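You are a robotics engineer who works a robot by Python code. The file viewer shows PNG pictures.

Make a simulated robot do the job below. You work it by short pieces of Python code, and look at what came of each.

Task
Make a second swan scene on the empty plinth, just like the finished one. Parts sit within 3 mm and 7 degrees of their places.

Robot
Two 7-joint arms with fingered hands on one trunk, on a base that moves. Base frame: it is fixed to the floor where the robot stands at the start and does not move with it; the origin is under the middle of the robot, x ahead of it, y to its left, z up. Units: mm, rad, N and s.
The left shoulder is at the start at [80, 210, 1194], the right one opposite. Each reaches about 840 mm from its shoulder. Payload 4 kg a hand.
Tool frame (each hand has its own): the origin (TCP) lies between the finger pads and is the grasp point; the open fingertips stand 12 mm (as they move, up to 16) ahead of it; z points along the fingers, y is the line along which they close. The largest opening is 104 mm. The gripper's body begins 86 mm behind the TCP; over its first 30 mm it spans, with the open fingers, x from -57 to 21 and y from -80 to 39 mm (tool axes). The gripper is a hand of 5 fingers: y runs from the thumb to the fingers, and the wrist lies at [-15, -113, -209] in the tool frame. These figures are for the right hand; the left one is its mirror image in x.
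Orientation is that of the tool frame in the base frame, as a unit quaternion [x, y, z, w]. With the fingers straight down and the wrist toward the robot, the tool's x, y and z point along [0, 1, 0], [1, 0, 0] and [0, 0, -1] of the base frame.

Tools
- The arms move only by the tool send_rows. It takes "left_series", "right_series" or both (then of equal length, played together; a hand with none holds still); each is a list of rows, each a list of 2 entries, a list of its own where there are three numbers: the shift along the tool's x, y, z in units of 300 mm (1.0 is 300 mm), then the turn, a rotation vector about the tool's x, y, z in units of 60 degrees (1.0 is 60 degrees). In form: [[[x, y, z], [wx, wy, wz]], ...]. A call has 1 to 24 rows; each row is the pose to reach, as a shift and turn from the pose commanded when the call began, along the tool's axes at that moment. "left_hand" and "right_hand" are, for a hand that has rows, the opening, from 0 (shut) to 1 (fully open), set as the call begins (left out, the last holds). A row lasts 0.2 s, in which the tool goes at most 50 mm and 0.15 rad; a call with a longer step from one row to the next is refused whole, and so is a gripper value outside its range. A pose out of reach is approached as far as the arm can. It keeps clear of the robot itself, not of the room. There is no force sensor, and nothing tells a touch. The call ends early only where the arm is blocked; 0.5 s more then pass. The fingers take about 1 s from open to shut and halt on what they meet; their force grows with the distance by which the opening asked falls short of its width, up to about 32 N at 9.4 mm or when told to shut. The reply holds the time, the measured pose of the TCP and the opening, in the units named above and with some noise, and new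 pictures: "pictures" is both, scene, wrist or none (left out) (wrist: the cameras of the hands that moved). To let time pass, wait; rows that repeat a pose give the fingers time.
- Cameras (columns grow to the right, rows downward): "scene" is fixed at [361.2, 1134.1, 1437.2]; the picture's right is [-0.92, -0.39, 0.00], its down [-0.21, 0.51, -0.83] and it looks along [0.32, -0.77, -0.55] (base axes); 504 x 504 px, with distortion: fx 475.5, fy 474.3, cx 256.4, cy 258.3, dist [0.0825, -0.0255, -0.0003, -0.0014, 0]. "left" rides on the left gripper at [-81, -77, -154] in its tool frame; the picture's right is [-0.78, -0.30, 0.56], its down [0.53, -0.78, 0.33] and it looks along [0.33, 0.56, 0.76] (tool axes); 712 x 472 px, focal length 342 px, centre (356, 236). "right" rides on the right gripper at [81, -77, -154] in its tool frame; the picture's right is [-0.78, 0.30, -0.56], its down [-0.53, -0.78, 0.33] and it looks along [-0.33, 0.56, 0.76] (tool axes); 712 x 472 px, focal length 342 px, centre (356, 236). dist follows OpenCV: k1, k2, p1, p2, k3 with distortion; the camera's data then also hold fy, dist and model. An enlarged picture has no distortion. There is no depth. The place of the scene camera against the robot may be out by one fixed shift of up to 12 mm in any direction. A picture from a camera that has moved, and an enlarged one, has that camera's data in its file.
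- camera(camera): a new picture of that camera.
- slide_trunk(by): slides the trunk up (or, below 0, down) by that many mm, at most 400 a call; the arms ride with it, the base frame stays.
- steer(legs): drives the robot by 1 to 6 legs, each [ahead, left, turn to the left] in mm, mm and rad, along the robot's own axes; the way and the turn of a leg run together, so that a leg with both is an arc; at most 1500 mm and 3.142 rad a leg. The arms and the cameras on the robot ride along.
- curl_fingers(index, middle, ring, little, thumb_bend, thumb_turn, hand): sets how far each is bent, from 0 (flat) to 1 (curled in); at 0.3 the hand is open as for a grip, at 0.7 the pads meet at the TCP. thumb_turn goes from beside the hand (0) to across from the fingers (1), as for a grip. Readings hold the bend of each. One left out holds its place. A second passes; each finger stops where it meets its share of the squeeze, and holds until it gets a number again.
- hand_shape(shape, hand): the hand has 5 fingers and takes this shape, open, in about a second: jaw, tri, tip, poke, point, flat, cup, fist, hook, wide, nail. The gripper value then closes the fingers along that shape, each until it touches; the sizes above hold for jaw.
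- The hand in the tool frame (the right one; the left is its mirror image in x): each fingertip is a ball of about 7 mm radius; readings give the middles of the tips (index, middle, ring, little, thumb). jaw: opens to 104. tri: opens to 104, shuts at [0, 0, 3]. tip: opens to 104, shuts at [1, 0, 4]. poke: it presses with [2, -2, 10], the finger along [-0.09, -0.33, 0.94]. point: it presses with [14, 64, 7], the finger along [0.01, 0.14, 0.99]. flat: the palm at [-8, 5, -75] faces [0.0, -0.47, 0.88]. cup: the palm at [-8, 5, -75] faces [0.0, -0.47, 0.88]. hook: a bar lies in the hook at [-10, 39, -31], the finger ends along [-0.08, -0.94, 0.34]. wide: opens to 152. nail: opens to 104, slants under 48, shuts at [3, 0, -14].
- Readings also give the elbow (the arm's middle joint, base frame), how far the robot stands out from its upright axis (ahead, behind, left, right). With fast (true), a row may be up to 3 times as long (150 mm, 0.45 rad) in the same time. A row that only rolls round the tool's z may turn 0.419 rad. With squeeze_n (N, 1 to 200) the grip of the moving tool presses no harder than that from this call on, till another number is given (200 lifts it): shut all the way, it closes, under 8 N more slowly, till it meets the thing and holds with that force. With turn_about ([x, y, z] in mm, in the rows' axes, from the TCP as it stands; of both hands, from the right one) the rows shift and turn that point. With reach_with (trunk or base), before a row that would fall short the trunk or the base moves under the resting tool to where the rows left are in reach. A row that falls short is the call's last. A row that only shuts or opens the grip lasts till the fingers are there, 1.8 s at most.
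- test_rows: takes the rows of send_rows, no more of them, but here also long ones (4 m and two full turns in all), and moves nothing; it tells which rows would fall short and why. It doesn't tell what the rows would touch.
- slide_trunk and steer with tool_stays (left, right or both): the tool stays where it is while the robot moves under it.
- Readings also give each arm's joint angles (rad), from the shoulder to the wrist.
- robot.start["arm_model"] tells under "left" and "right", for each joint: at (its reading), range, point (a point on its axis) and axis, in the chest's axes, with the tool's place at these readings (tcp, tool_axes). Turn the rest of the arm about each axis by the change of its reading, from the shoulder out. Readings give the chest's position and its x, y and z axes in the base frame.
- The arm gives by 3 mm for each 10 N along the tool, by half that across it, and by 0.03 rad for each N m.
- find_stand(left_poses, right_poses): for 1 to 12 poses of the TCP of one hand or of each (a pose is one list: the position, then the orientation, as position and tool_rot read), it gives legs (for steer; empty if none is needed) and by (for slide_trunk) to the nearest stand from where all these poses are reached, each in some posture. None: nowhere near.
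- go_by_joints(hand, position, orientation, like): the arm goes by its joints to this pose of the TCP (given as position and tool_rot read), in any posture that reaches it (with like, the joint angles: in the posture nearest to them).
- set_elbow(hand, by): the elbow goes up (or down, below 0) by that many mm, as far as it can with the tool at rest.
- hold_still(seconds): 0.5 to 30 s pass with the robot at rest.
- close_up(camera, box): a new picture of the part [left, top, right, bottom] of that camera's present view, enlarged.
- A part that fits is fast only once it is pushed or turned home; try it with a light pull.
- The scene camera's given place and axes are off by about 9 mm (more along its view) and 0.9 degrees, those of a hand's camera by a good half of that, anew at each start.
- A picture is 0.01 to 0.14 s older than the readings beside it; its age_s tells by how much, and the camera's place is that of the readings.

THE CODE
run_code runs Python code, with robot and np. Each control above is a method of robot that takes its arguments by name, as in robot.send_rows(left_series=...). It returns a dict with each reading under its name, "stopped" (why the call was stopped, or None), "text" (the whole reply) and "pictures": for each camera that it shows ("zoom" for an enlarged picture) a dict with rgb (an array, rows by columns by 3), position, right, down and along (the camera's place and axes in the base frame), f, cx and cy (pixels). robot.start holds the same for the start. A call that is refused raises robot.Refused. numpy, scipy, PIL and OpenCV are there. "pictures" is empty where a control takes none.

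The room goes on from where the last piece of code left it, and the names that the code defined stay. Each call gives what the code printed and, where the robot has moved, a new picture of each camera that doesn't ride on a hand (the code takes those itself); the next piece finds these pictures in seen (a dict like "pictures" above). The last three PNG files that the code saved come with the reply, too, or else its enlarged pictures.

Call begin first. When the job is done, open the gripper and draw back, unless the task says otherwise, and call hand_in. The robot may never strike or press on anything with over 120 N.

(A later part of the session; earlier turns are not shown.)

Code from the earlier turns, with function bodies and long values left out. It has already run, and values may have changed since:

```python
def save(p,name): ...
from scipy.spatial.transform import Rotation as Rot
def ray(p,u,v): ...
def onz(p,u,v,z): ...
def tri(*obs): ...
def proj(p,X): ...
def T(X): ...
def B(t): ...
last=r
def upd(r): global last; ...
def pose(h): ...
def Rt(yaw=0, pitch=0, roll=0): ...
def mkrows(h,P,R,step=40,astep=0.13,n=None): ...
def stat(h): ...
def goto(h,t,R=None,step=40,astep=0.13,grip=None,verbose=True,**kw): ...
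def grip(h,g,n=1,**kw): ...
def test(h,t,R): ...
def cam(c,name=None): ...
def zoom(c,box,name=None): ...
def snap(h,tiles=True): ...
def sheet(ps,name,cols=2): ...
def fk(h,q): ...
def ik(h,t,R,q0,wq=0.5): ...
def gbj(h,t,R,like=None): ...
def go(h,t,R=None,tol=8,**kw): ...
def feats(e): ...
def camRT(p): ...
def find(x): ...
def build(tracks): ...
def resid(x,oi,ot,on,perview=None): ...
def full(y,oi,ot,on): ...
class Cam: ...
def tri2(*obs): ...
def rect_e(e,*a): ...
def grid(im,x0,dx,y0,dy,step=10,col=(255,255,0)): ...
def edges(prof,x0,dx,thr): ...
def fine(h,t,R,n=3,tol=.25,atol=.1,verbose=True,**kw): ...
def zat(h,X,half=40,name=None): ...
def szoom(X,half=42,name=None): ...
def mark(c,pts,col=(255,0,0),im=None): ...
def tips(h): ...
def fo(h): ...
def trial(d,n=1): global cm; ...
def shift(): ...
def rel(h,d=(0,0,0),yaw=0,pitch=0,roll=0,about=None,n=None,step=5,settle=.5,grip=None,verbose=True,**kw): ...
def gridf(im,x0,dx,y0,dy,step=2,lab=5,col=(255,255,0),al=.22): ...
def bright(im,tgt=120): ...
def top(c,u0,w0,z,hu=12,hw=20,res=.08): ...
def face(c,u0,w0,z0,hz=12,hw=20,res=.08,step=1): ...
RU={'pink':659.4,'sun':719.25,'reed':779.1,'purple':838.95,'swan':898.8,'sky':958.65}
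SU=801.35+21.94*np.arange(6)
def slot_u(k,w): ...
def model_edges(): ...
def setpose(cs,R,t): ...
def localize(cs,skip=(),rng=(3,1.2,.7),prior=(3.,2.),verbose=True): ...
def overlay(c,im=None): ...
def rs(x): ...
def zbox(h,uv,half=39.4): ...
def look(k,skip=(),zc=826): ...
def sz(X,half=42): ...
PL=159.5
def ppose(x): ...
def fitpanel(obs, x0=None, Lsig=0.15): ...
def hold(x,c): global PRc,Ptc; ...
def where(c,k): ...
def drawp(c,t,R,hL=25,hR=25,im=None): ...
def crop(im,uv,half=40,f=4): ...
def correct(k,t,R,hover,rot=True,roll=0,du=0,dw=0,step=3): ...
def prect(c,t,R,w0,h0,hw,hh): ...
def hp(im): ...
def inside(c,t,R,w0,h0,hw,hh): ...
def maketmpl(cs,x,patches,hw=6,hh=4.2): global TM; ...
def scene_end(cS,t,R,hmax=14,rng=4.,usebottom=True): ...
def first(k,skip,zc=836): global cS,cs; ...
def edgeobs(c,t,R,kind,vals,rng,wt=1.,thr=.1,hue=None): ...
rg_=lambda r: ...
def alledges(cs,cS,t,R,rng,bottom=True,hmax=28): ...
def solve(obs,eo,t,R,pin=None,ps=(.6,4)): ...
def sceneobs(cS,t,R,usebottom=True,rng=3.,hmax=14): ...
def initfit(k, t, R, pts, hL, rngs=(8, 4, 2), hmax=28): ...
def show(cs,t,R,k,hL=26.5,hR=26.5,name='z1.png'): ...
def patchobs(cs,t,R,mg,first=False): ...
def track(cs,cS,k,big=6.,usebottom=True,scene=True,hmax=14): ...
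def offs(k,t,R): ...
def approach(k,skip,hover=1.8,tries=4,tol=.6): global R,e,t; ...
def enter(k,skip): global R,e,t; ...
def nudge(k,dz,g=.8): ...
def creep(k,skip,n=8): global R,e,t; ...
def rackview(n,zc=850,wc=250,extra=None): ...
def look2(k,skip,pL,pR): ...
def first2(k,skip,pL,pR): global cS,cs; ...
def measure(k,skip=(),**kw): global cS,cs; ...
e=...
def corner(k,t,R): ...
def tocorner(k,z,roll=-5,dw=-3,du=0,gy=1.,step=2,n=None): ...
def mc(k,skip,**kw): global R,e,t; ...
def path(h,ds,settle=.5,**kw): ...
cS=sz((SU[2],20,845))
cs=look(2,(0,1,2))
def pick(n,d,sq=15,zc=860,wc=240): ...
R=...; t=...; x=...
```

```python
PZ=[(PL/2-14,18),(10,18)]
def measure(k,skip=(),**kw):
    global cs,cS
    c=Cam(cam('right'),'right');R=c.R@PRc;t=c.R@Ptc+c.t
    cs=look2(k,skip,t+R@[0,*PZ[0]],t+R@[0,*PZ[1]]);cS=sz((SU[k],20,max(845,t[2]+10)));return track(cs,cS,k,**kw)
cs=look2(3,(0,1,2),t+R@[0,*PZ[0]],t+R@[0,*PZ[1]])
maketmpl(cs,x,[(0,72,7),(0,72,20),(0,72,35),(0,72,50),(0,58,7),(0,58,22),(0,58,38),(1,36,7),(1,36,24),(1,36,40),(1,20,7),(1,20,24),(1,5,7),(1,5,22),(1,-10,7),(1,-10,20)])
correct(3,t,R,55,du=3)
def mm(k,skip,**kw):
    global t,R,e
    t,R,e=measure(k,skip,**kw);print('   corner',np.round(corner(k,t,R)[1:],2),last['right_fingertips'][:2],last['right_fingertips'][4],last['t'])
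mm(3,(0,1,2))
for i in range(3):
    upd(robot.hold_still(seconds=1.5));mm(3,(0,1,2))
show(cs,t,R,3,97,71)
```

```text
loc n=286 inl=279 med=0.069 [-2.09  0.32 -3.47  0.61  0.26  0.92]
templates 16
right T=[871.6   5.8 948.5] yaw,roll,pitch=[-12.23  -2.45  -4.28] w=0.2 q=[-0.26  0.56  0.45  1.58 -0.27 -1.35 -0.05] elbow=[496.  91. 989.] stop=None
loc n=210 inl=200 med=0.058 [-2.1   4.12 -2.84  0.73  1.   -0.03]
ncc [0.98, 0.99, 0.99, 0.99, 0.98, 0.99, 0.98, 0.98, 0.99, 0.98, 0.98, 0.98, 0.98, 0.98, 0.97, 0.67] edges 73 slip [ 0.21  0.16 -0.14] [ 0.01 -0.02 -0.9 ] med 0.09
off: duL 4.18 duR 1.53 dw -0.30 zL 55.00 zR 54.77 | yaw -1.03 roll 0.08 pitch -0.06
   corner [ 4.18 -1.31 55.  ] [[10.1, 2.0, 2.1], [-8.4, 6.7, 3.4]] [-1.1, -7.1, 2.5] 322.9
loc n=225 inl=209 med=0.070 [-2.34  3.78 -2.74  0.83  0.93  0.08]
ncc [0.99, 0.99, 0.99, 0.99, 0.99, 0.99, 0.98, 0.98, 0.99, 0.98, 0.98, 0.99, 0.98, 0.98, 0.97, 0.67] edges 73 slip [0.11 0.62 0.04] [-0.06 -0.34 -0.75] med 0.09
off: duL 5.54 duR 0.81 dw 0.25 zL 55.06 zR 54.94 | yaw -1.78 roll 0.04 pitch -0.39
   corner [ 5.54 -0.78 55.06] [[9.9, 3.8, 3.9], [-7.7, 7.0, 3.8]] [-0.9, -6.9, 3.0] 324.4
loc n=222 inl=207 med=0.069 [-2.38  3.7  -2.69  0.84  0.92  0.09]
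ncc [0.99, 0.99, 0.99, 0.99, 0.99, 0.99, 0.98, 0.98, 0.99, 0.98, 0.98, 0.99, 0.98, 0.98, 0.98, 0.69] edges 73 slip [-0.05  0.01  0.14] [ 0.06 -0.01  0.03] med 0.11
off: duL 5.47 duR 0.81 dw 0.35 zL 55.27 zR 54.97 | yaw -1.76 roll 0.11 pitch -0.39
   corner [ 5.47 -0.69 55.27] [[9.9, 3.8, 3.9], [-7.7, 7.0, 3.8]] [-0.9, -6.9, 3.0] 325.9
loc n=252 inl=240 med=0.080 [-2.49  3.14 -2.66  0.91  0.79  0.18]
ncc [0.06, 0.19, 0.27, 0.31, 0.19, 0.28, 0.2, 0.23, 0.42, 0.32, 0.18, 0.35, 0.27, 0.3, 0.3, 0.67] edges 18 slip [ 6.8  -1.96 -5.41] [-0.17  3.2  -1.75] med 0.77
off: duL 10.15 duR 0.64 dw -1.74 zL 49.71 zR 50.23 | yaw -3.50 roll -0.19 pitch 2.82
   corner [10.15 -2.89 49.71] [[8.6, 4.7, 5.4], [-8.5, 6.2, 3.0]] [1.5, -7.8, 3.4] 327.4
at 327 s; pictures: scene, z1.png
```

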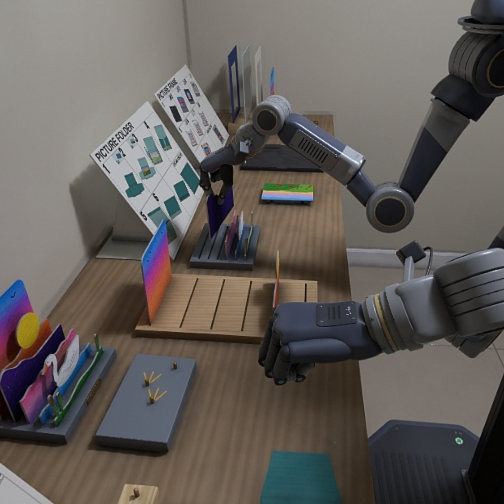

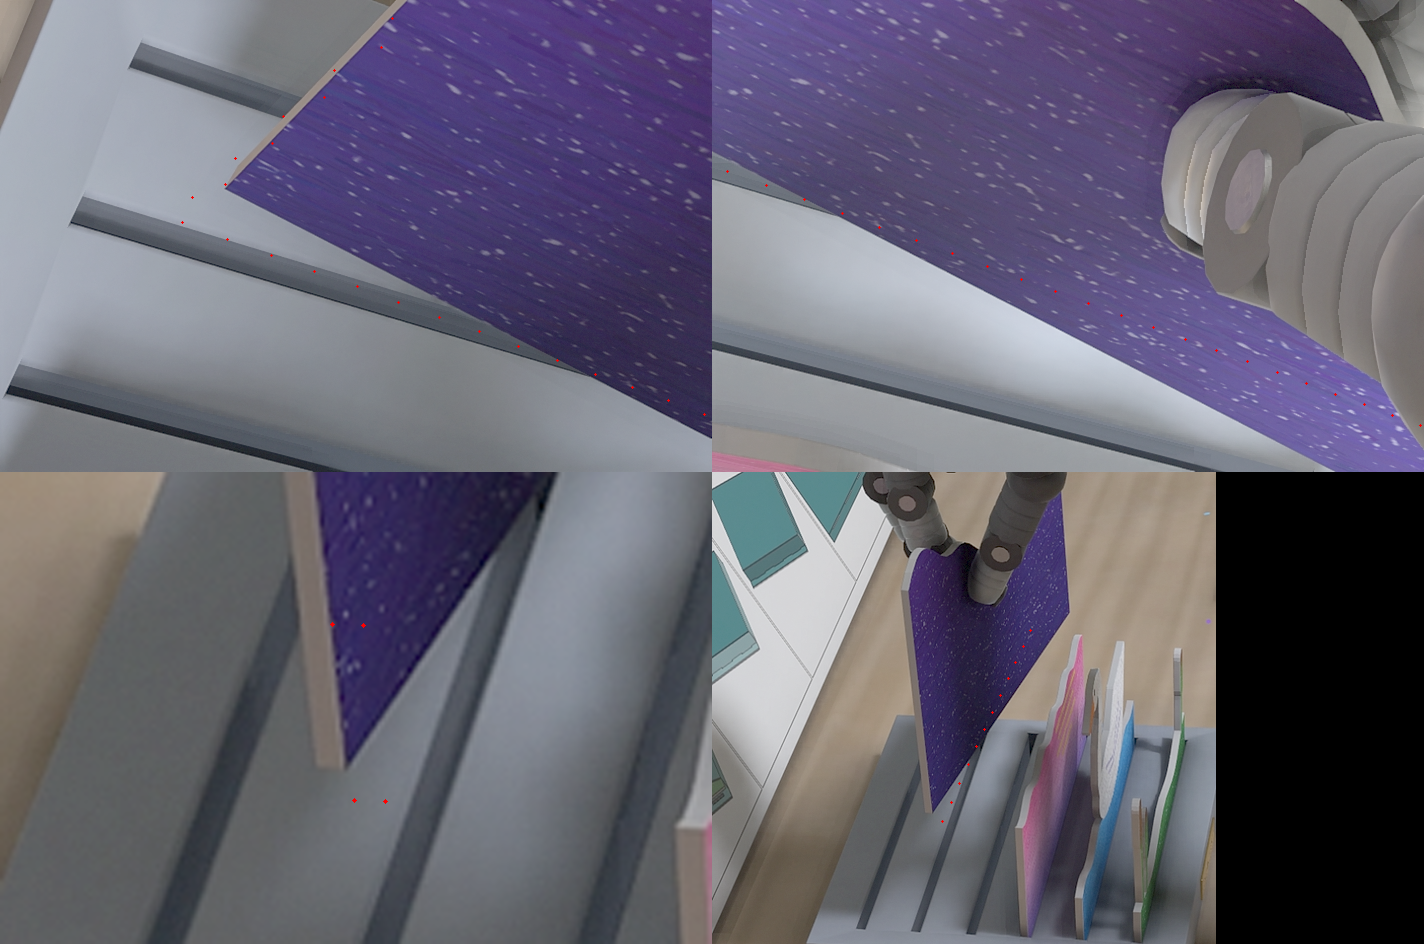

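```python
def track(cs,cS,k,big=6.,usebottom=True,scene=True,hmax=14):
    R=cs[0].R@PRc;t=cs[0].R@Ptc+cs[0].t;t00,R00=t.copy(),R.copy()
    pin=R.T@(T(pose('right')[0])-t);best=None
    for yw in [0,-3,3,-6,6,-9,9,-12,12,-15,15]:
        Rh=Rot.from_euler('Z',yw,degrees=True).as_matrix()@R00;th_=t00+R00@pin-Rh@pin
        obs,sc_=patchobs(cs,th_,Rh,3.,True);sc=sum(s for s in sc_ if s>.62)
        if best is None or sc>best[0]: best=(sc,obs,th_,Rh)
        if len(obs)>=max(4,.6*len(TM)): break
    _,obs,t,R=best
    if len(obs)<3: raise RuntimeError('lost')
    t,R,s=solve(obs,[],t,R,pin)
    for it,mg in enumerate([3.,1.5,1.5]):
        obs,sc_=patchobs(cs,t,R,mg)
        if scene: obs+=sceneobs(cS,t,R,usebottom,4. if it==0 else 2.,hmax)
        eo=alledges(cs,cS,t,R,[6,3,2][it],usebottom)
        t,R,s=solve(obs,eo,t,R,pin,(1,4))
    print('np',sum(s_>.62 for s_ in sc_),'edges',len(eo),'slip',(t+R@pin-t00-R00@pin).round(2),np.degrees(Rot.from_matrix(R@R00.T).as_rotvec()).round(2),'med %.2f'%np.median(np.abs(s.fun[:-6])),end=' ')
    e=Rot.from_matrix(R).as_euler('ZXY',degrees=True);hold(np.r_[t,e],cs[0]);return where(cs[0],k)
# restore a sane guess: hand pose with zero yaw in the pinch
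pp=T(pose('right')[0]);Rg=Rot.from_euler('Z',-11,degrees=True).as_matrix();tg=pp+Rg@np.array([-1,-19.,-71.5]);hold(np.r_[tg,-11,0,0],cs[0])
mm(3,(0,1,2));show(cs,t,R,3,97,71)
upd(robot.hand_shape(shape='tri',hand='left'))
for g in [0.12,0.005,0.12,0]:
    grip('left',g,n=3);print(g,last['left_gripper_width'],last['left_fingertips'],last['left_bend'])
upd(robot.curl_fingers(hand='left',index=.7,middle=.7,thumb_bend=.7));print('curl',last['left_gripper_width'],last['left_fingertips'],last['left_bend'])
mm(3,(0,1,2))
```

```text
loc n=256 inl=240 med=0.086 [-1.96  3.28 -2.5   0.74  0.78  0.17]
np 15 edges 67 slip [ 0.08  0.04 -0.16] [-3.15  0.78 -0.43] med 0.15 off: duL 14.40 duR -16.90 dw -3.04 zL 51.55 zR 60.54 | yaw -11.42 roll -3.23 pitch 0.13
   corner [14.4  -5.75 51.55] [[8.6, 4.7, 5.4], [-8.5, 6.2, 3.0]] [1.5, -7.8, 3.4] 327.4
0.12 12.5 [[-9.5, 12.5, 3.9], [9.0, 13.5, 3.6], [23.9, -7.6, -55.0], [35.6, -8.3, -60.8], [-0.3, -13.9, 2.7]] [0.65, 0.66, 0.95, 0.96, 0.65, 1.0]
0.005 0.0 [[-9.3, 1.1, 3.5], [9.3, 2.2, 1.8], [24.0, -6.9, -60.8], [35.8, -7.4, -66.7], [-0.4, 2.0, -0.2]] [0.71, 0.72, 0.99, 1.0, 0.74, 1.0]
0.12 12.8 [[-9.3, 14.0, 3.9], [9.7, 12.9, 4.1], [25.2, -6.9, -54.5], [36.2, -8.8, -62.6], [-0.4, -13.9, 2.9]] [0.65, 0.66, 0.95, 0.96, 0.66, 1.0]
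0 0.1 [[-10.3, 2.3, 2.6], [8.6, 1.3, 3.2], [24.7, -7.5, -61.2], [36.2, -7.3, -66.8], [-0.8, 4.3, 0.0]] [0.71, 0.72, 0.99, 1.0, 0.7, 1.0]
curl 0.1 [[-7.2, 3.0, 2.4], [9.8, -6.6, -2.8], [25.1, -6.5, -62.9], [37.0, -6.9, -67.9], [1.0, 7.6, -3.0]] [0.71, 0.75, 1.0, 1.0, 0.75, 1.0]
loc n=249 inl=236 med=0.077 [-2.24  3.16 -2.69  0.86  0.77  0.15]
np 15 edges 71 slip [ 0.04 -0.09  0.34] [ 1.38 -0.33  2.28] med 0.10 off: duL 12.64 duR -12.47 dw -1.64 zL 53.27 zR 58.34 | yaw -9.14 roll -1.82 pitch 0.07
   corner [12.64 -3.69 53.27] [[9.8, 4.9, 3.9], [-8.5, 6.2, 3.0]] [0.0, -6.9, 3.5] 337.0
at 337 s; pictures: scene, z1.png
```

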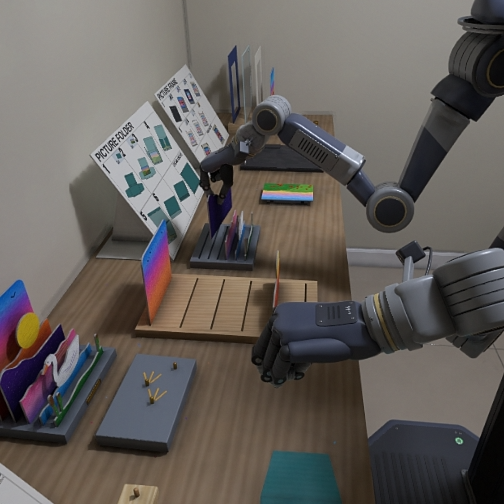

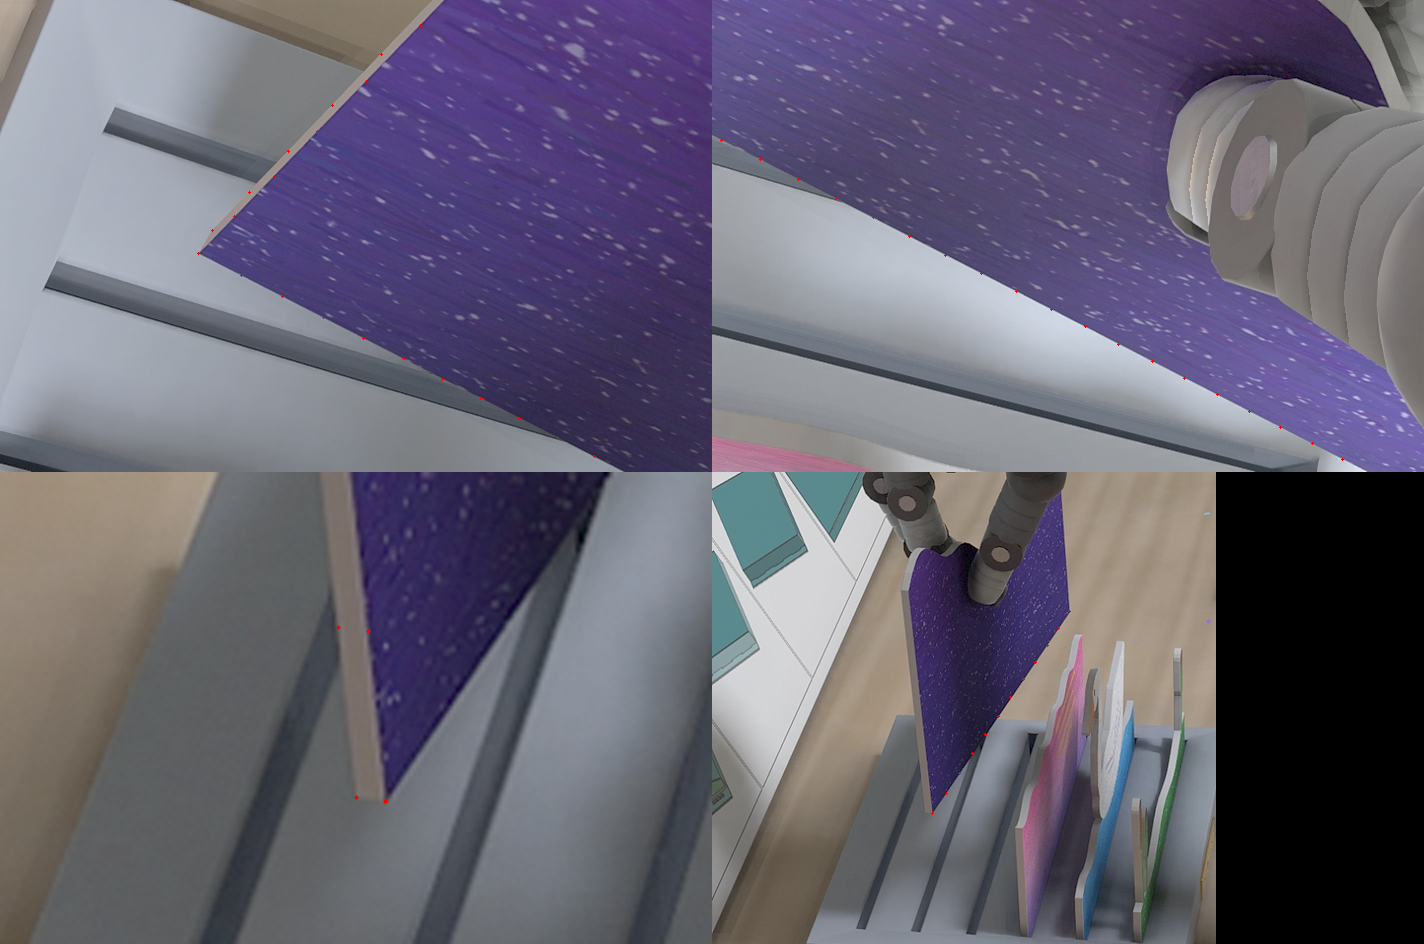

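```python
upd(robot.hand_shape(shape='fist',hand='left'))
K=3;SK=(0,1,2)
mm(K,SK)
tocorner(K,45,roll=-4,du=4,dw=-3,gy=.85,n=6);mm(K,SK)
tocorner(K,20,roll=-4,du=2,dw=-3,gy=.8,step=5);mm(K,SK)
tocorner(K,5,roll=-4,du=0,dw=-3,gy=.8,step=4);mm(K,SK)
show(cs,t,R,K,97,71)
```

```text
loc n=248 inl=235 med=0.081 [-2.3   3.32 -2.67  0.83  0.82  0.15]
np 15 edges 70 slip [-0.01 -0.02 -0.02] [ 0.01 -0.02 -0.01] med 0.07 off: duL 12.64 duR -12.51 dw -1.63 zL 53.27 zR 58.32 | yaw -9.16 roll -1.82 pitch 0.05
   corner [12.64 -3.69 53.27] [[9.8, 4.9, 3.9], [-8.5, 6.2, 3.0]] [0.0, -6.9, 3.5] 338.6
right T=[870.8   8.9 942.7] yaw,roll,pitch=[-4.41 -4.57 -4.39] w=0.2 q=[-0.23  0.53  0.43  1.58 -0.18 -1.33 -0.2 ] elbow=[495.  89. 989.] stop=None
loc n=196 inl=188 med=0.063 [-2.36  2.37 -3.18  0.58  1.34 -0.19]
np 15 edges 70 slip [-0.07  0.05  0.18] [ 0.01 -0.    0.02] med 0.09 off: duL 3.88 duR 0.28 dw -1.32 zL 45.20 zR 56.46 | yaw -1.38 roll -4.05 pitch -0.02
   corner [ 3.88 -2.55 45.2 ] [[9.8, 4.9, 3.9], [-8.5, 6.2, 3.0]] [0.0, -6.9, 3.5] 340.6
right T=[869.7   8.1 917.1] yaw,roll,pitch=[-3.5  -4.58 -4.2 ] w=0.2 q=[-0.23  0.49  0.44  1.54 -0.16 -1.26 -0.21] elbow=[483.  84. 980.] stop=None
loc n=180 inl=150 med=0.059 [-0.99  0.27 -2.03  0.77 -0.36  0.23]
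np 15 edges 70 slip [ 0.14 -0.16  0.04] [ 0.3  -0.13 -0.95] med 0.08 off: duL 3.22 duR -0.11 dw -1.78 zL 20.27 zR 30.63 | yaw -1.28 roll -3.73 pitch -0.09
   corner [ 3.22 -2.97 20.27] [[8.9, 5.6, 3.7], [-8.5, 6.2, 3.0]] [0.0, -6.9, 3.5] 342.8
right T=[868.    8.3 900.4] yaw,roll,pitch=[-2.35 -4.62 -4.15] w=0.2 q=[-0.23  0.46  0.44  1.53 -0.13 -1.22 -0.22] elbow=[475.  82. 979.] stop=None
loc n=101 inl=100 med=0.036 [-0.81 -0.52 -3.19 -0.55 -0.55 -1.07]
np 15 edges 67 slip [-0.01  0.02 -0.04] [-0.04 -0.04 -0.01] med 0.21 off: duL -0.29 duR -0.79 dw -0.95 zL 4.59 zR 14.86 | yaw -0.26 roll -3.69 pitch -0.03
   corner [-0.29 -2.12  4.59] [[8.9, 5.6, 3.7], [-8.5, 6.2, 3.0]] [0.0, -6.9, 3.5] 344.3
at 344 s; pictures: scene, z1.png
```

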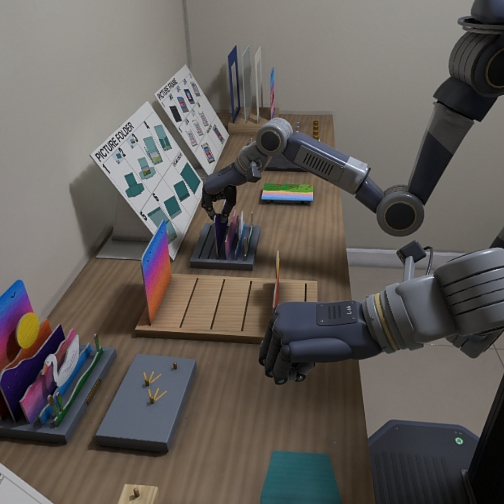

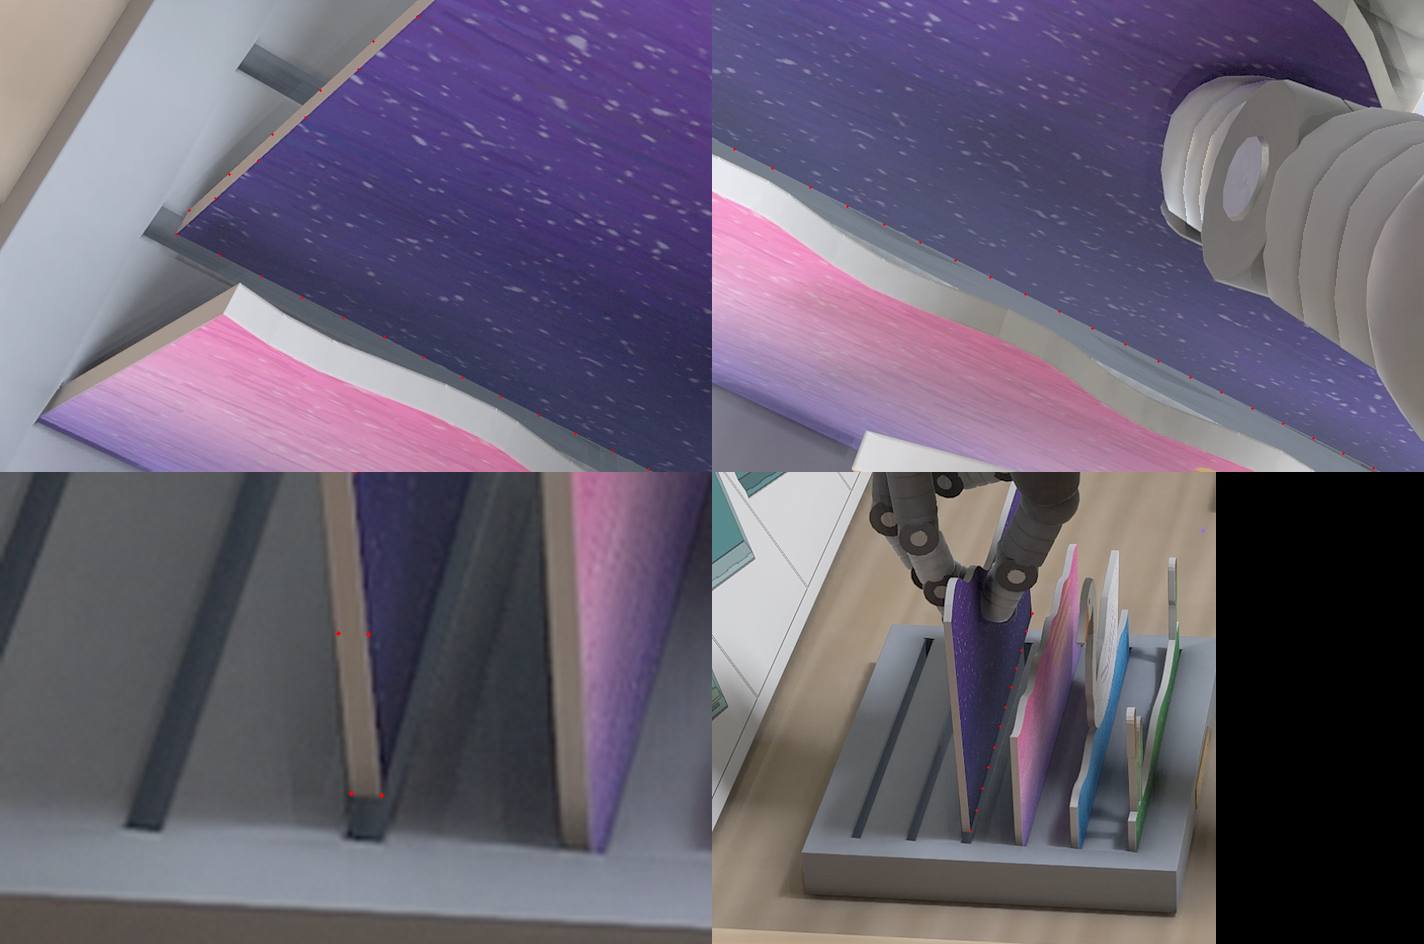

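```python
def wig(k,zt=-2.6,amp=1.0,dw=-2.2):
    Lp,a,b,c=corner(k,t,R);d=dw-b
    path('right',[(-a,d,-(c-1.2)),(-a,d,-c-.3),(-a,d,-c-1),(-a-amp,d,-c-1.4),(-a-amp,d,-c-1.4),(-a+amp,d,-c-1.8),(-a+amp,d,-c-1.8),(-a,d,-c+zt)])
def finish(k,skip):
    o=offs(k,t,R)
    if o[3]>-1.4: print('corner not in');return False
    rel('right',(0,0,-6-o[3]),yaw=-.6*e[0],about=corner(k,t,R)[0],step=1);mm(k,skip,usebottom=False,hmax=20)
    o=offs(k,t,R)
    if not(o[3]<-4.5 and abs(o[1])<3): print('check');return False
    Lp,a,b,c=corner(k,t,R)
    rel('right',(0,float(np.clip(-.7-b,-1,1.5)),-7-c),roll=-e[1]*.9,about=Lp,n=8);mm(k,skip,usebottom=False,hmax=20)
    o=offs(k,t,R);return max(o[3],o[4])<-3
wig(K);mm(K,SK,usebottom=False)
print(finish(K,SK))
show(cs,t,R,K,97,71)
```

```text
right T=[868.4   8.2 894.6] yaw,roll,pitch=[-2.35 -4.62 -4.15] w=0.2 q=[-0.22  0.45  0.44  1.51 -0.13 -1.2  -0.22] elbow=[470.  82. 977.] stop=None
loc n=98 inl=96 med=0.042 [-0.39 -0.08 -1.21 -0.04  0.52 -0.22]
np 15 edges 9 slip [ 0.28 -0.17 -0.  ] [-0.14  0.31  0.18] med 0.04 off: duL 0.53 duR 0.58 dw -2.02 zL -2.23 zR 8.36 | yaw -0.06 roll -3.81 pitch 0.30
   corner [ 0.53 -3.2  -2.23] [[9.7, 6.6, 4.0], [-8.5, 6.2, 3.0]] [0.0, -6.9, 3.5] 346.7
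right T=[867.7   8.5 891.1] yaw,roll,pitch=[-2.44 -4.62 -4.15] w=0.2 q=[-0.23  0.44  0.44  1.51 -0.12 -1.19 -0.22] elbow=[469.  82. 973.] stop=None
loc n=98 inl=96 med=0.032 [-1.24 -1.28 -2.85  0.   -0.73 -0.97]
np 9 edges 8 slip [ 0.02 -0.05 -0.06] [ 0.   -0.15 -0.  ] med 0.05 off: duL -0.14 duR -0.16 dw -2.10 zL -6.10 zR 4.44 | yaw -0.09 roll -3.79 pitch 0.18
   corner [-0.14 -3.28 -6.1 ] [[9.7, 6.6, 4.0], [-8.5, 6.2, 3.0]] [0.0, -6.9, 3.5] 348.2
right T=[869.3   6.2 886.7] yaw,roll,pitch=[-2.48 -1.23 -3.85] w=0.2 q=[-0.2   0.45  0.46  1.49 -0.06 -1.2  -0.25] elbow=[473.  79. 976.] stop=None
loc n=102 inl=101 med=0.042 [ 0.18 -0.65 -1.7   1.25 -0.28  0.95]
np 9 edges 7 slip [ 0.09 -0.23  0.04] [-3.5   0.05 -0.31] med 0.08 off: duL 0.50 duR -0.23 dw -4.86 zL -9.35 zR 1.49 | yaw -0.34 roll -3.90 pitch 0.33
   corner [ 0.5  -6.04 -9.35] [[9.7, 6.6, 4.0], [-8.7, 5.6, 2.8]] [0.3, -7.1, 2.1] 350.6
False
at 351 s; pictures: scene, z1.png
```

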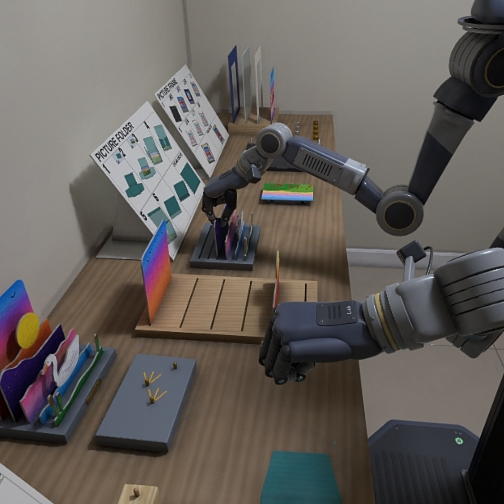

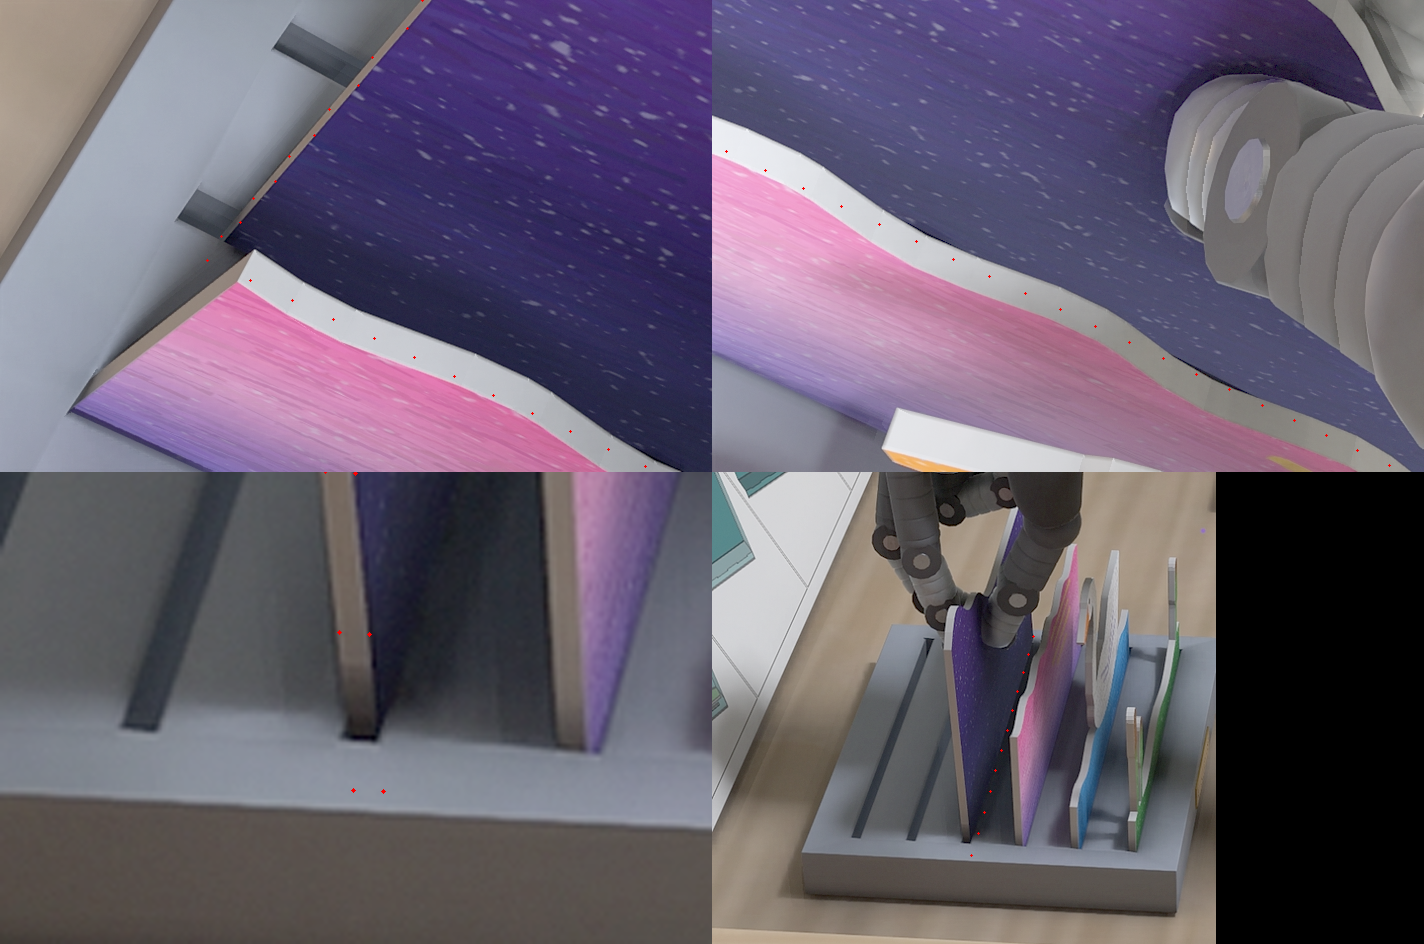

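```python
rel('right',(-.3,5.2,2.0),step=1);mm(K,SK,usebottom=False,hmax=24)
Lp,a,b,c=corner(K,t,R)
if b<-1.4:
    rel('right',(0,-.7-b,0),step=1);mm(K,SK,usebottom=False,hmax=24);Lp,a,b,c=corner(K,t,R)
if b>=-1.4:
    rel('right',(0,0,-7-c),roll=-e[1]*.9,about=Lp,n=8);mm(K,SK,usebottom=False,hmax=24)
show(cs,t,R,K,97,71)
```

```text
right T=[868.4  10.4 889.9] yaw,roll,pitch=[-2.41 -1.16 -3.94] w=0.2 q=[-0.21  0.45  0.45  1.5  -0.06 -1.2  -0.23] elbow=[473.  82. 976.] stop=None
loc n=95 inl=91 med=0.031 [-0.57 -0.98 -2.62 -0.13 -0.93  0.  ]
np 9 edges 7 slip [ 0.05 -0.69 -0.09] [ 1.75 -0.22  0.67] med 0.04 off: duL -0.22 duR 0.69 dw 1.13 zL -5.90 zR -0.23 | yaw 0.25 roll -2.04 pitch 0.23
   corner [-0.22  0.08 -5.9 ] [[10.5, 5.6, 3.8], [-9.9, 6.7, 4.1]] [-1.3, -6.6, 3.2] 352.6
right T=[868.2   8.7 887. ] yaw,roll,pitch=[-2.1   0.46 -3.98] w=0.2 q=[-0.2   0.44  0.46  1.49 -0.02 -1.19 -0.25] elbow=[471.  78. 975.] stop=None
loc n=95 inl=91 med=0.034 [ 0.47  0.4  -3.32  0.51 -1.52  0.56]
np 9 edges 7 slip [-0.2  -0.14 -0.26] [-0.3   0.2  -0.43] med 0.09 off: duL -0.28 duR 0.60 dw 1.07 zL -8.01 zR -5.67 | yaw 0.23 roll -0.84 pitch 0.06
   corner [-0.28  0.06 -8.01] [[9.1, 5.3, 5.7], [-10.0, 5.5, 4.2]] [-0.3, -6.8, 3.0] 354.8
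at 355 s; pictures: scene, z1.png
```

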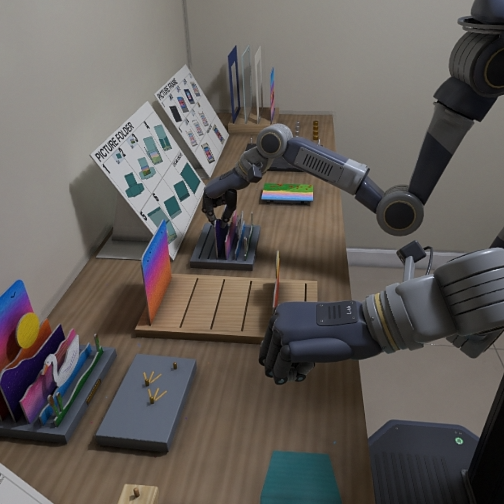

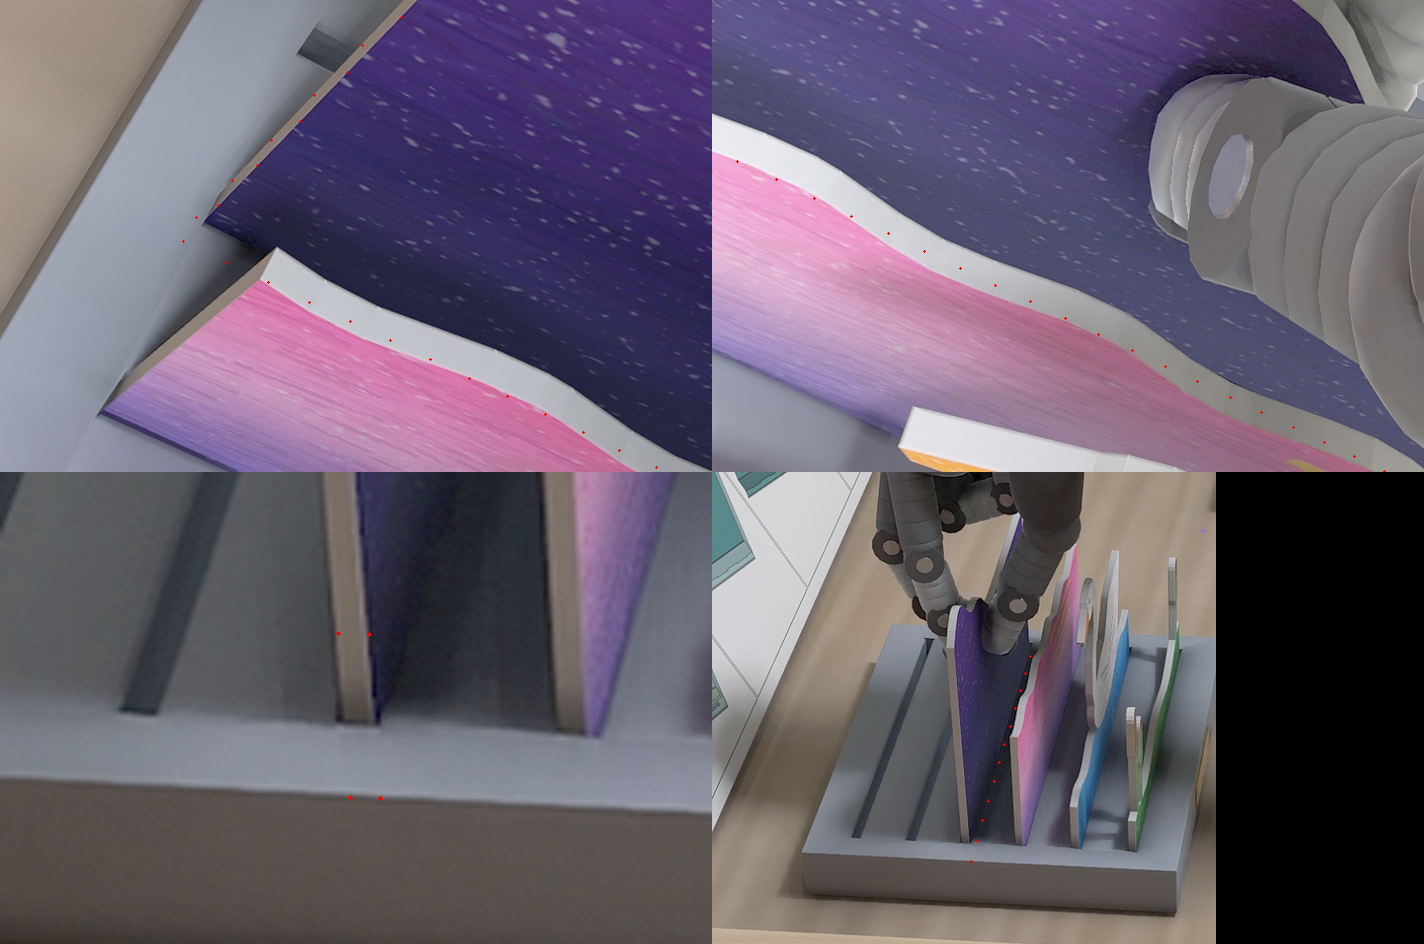

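```python
rel('right',(0.2,-.6,-5.3),roll=.5,step=1.3);mm(K,SK,usebottom=False,hmax=28)
grip('right',0.085,n=4);upd(robot.hold_still(seconds=.5));print(last['right_fingertips'])
rel('right',(0,0,60),step=5)
a=bright(sz((SU[3],20,860),45).im)
go('right',(865,10,1000),Rt(pitch=-5),step=20,grip=.12)
go('right',(RU['sun']+1.2,200.5,1000),Rt(pitch=-5),step=25)
go('right',(RU['sun']+1.2,200.5,960),Rt(pitch=-5),step=10)
upd(robot.hold_still(seconds=.8));print(stat('right'))
rackview('sun',zc=870,wc=230,extra=a)
```

```text
right T=[868.8   7.2 881.9] yaw,roll,pitch=[-2.08  0.96 -3.89] w=0.2 q=[-0.19  0.44  0.47  1.48 -0.01 -1.18 -0.26] elbow=[471.  81. 974.] stop=None
loc n=93 inl=88 med=0.043 [ 0.13 -0.16 -2.11 -0.24  0.84 -0.32]
np 9 edges 5 slip [-0.12  0.14 -0.06] [0.24 0.08 0.05] med 0.14 off: duL -0.26 duR 0.69 dw 1.12 zL -12.31 zR -11.99 | yaw 0.26 roll -0.12 pitch 0.21
   corner [ -0.26   0.11 -12.31] [[10.6, 5.0, 3.4], [-10.0, 5.5, 4.2]] [-0.3, -6.8, 3.0] 356.8
[[10.1, 12.3, 4.9], [-9.8, 11.1, 4.1], [-24.8, -6.7, -55.5], [-36.6, -8.0, -62.1], [-0.2, -12.7, 3.4]]
right T=[868.7   8.2 940.8] yaw,roll,pitch=[-2.01  0.96 -3.88] w=7.1 q=[-0.2   0.54  0.48  1.57 -0.06 -1.36 -0.27] elbow=[497.  85. 985.] stop=None
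right T=[865.4   8.  999.4] yaw,roll,pitch=[ 0.02 -0.01 -5.  ] w=10.7 q=[-0.18  0.64  0.45  1.66 -0.08 -1.52 -0.31] elbow=[ 523.   86. 1001.] stop=None
right T=[719.6 201.8 999.7] yaw,roll,pitch=[-0.14  0.07 -5.09] w=10.7 q=[-0.71  0.33  0.18  2.08 -0.41 -1.72  0.32] elbow=[419. 103. 966.] stop=None
right T=[720.4 201.6 961. ] yaw,roll,pitch=[-0.14  0.16 -5.02] w=10.7 q=[-0.71  0.22  0.18  2.04 -0.38 -1.58  0.39] elbow=[395.  81. 955.] stop=None
right T=[720.9 203.  960.9] yaw,roll,pitch=[-0.14  0.16 -5.02] w=10.7 q=[-0.71  0.22  0.18  2.04 -0.38 -1.58  0.39] elbow=[395.  81. 955.] stop=None
at 368 s; pictures: scene, z1.png
```

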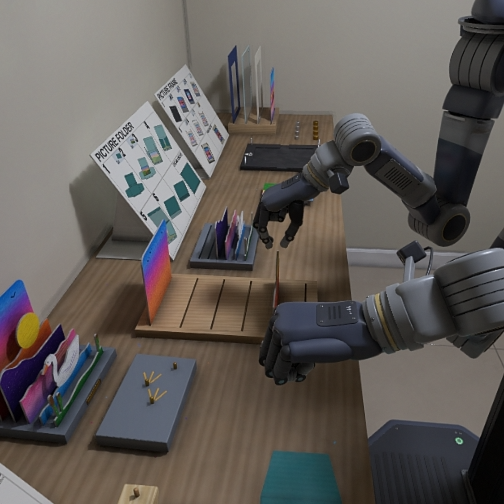

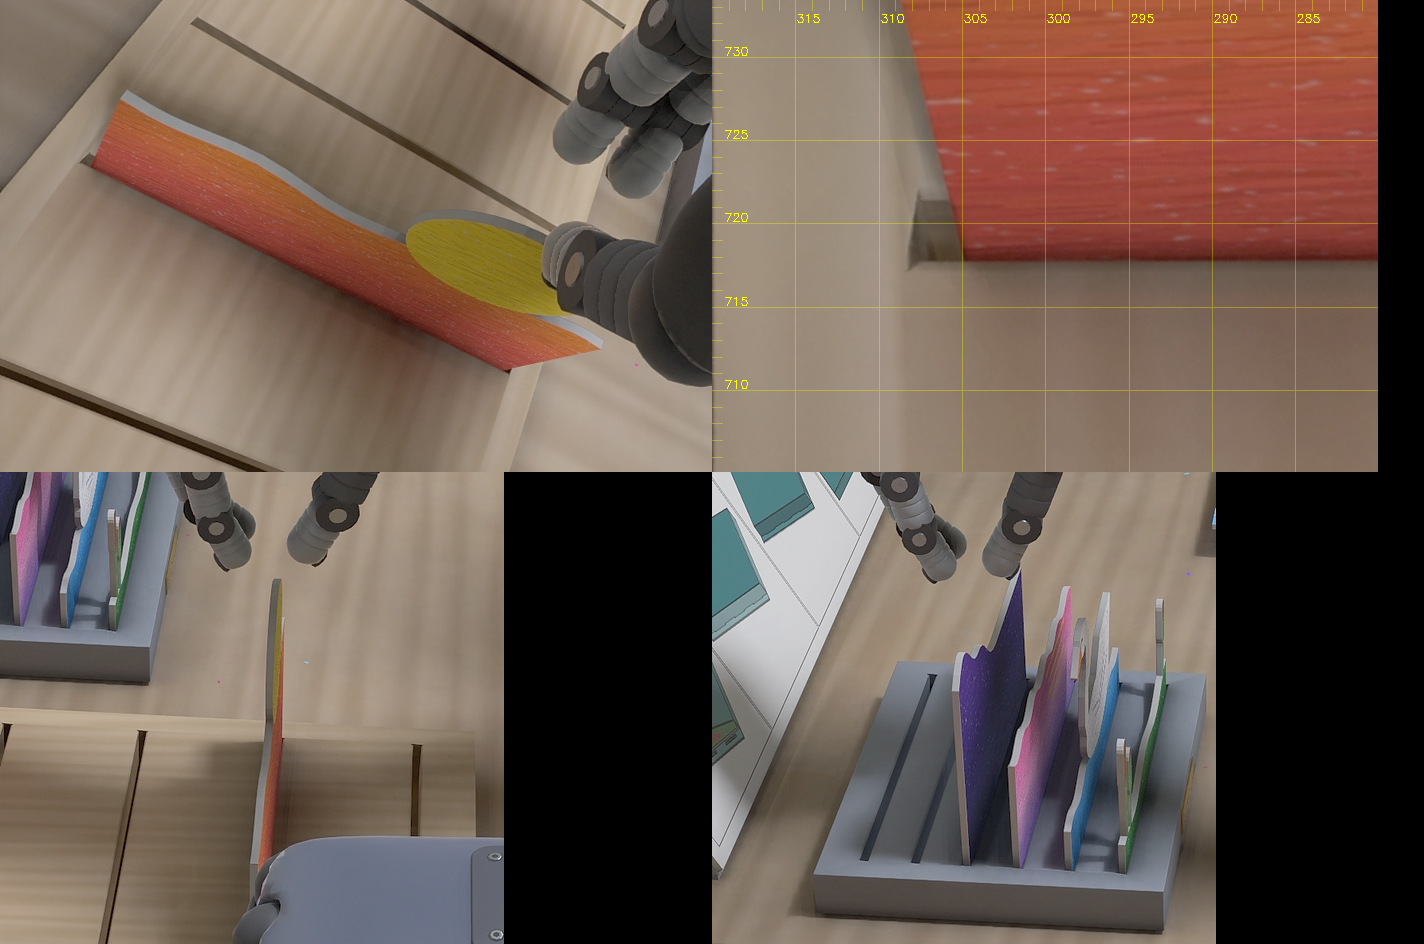

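```python
pick('sun',(-.1,-1,-43),zc=890,wc=215)
```

```text
right T=[720.7 201.7 918.7] yaw,roll,pitch=[ 0.02 -0.01 -5.  ] w=10.7 q=[-0.71  0.11  0.18  1.97 -0.37 -1.43  0.46] elbow=[372.  59. 951.] stop=None
[[734.273 210.815 914.569]
 [733.541 193.715 916.113]
 [706.464 201.007 914.647]]
right T=[720.8 201.8 918.7] yaw,roll,pitch=[ 0.02 -0.01 -5.  ] w=0.1 q=[-0.71  0.11  0.18  1.97 -0.37 -1.43  0.46] elbow=[372.  59. 951.] stop=None [[9.1, 5.6, 4.0], [-8.3, 6.8, 3.4], [-24.3, -6.4, -64.3], [-36.8, -6.2, -70.3], [0.0, -5.7, 2.6]]
right T=[721.1 200.2 927.1] yaw,roll,pitch=[ 0.02 -0.01 -5.  ] w=0.1 q=[-0.71  0.13  0.18  1.99 -0.37 -1.46  0.45] elbow=[372.  64. 955.] stop=None
[[9.1, 5.6, 4.0], [-8.9, 5.4, 3.2], [-25.0, -5.0, -64.8], [-37.7, -6.1, -70.8], [0.0, -5.7, 2.6]]
right T=[720.8 201.4 944.2] yaw,roll,pitch=[ 0.02 -0.01 -5.  ] w=0.1 q=[-0.7   0.17  0.18  2.01 -0.37 -1.52  0.42] elbow=[385.  70. 955.] stop=None
[[9.1, 5.3, 3.7], [-9.0, 6.5, 2.9], [-24.9, -4.3, -66.3], [-37.7, -6.1, -70.8], [-2.0, -7.1, 2.6]]
at 377 s; pictures: scene, z2.png, z1.png
```

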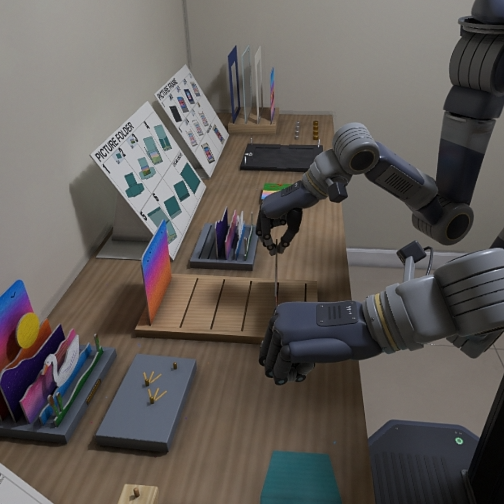

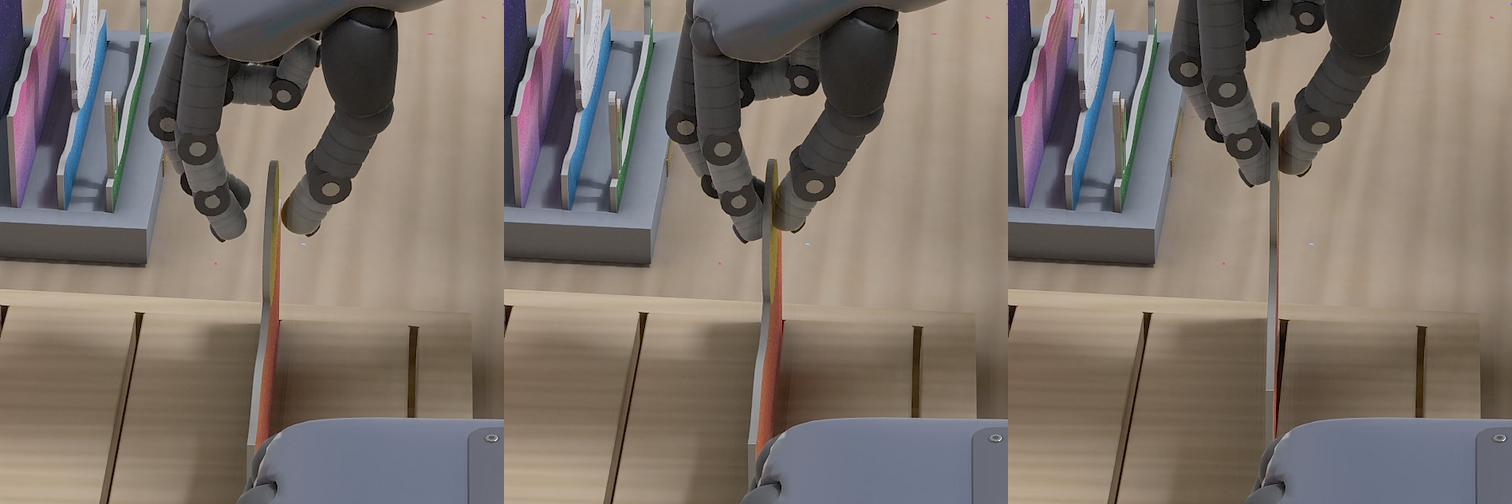

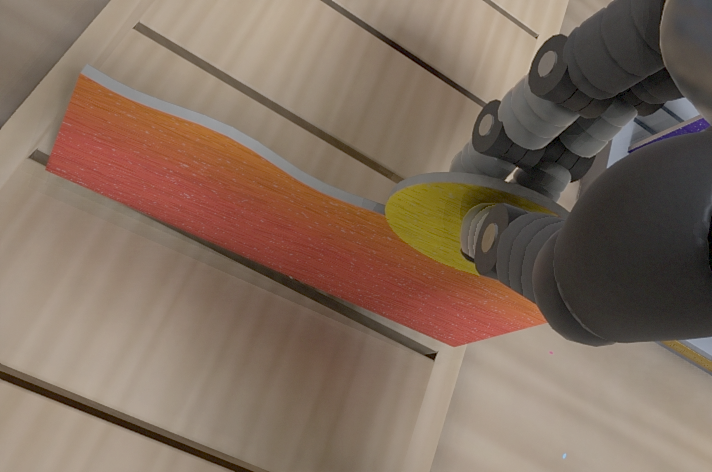

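```python
go('right',(760,190,1050),Rt(pitch=-5),step=12)
go('right',(896,-37,1050),Rt(pitch=-5,yaw=-2),step=18)
go('right',(896,-37,1037),Rt(pitch=-5,yaw=-2),step=8)
upd(robot.hold_still(seconds=.8));print(last['right_fingertips'])
HUE=(150,40,35)
first2(4,(0,1,2,3),(892,52,945),(896,-60,945))
```

```text
right T=[ 759.6  190.2 1049.4] yaw,roll,pitch=[ 0.02 -0.01 -5.  ] w=0.1 q=[-0.63  0.57  0.22  1.99 -0.4  -1.82  0.16] elbow=[476. 139. 990.] stop=None
right T=[ 896.5  -37.8 1049.6] yaw,roll,pitch=[-1.85  0.21 -5.18] w=0.1 q=[-0.06  0.86  0.45  1.51 -0.11 -1.59 -0.38] elbow=[ 575.   71. 1041.] stop=None
right T=[ 895.5  -37.6 1036.6] yaw,roll,pitch=[-2.3  -0.44 -4.68] w=0.1 q=[-0.07  0.83  0.45  1.5  -0.12 -1.56 -0.37] elbow=[ 568.   71. 1040.] stop=None
[[9.1, 5.3, 3.7], [-9.0, 6.5, 2.9], [-24.9, -4.3, -66.3], [-37.7, -6.1, -70.8], [-0.9, -5.6, 3.3]]
loc n=270 inl=254 med=0.053 [-0.7   0.39 -0.83 -1.28  1.38  0.61]
at 385 s; pictures: scene, z1.png
```

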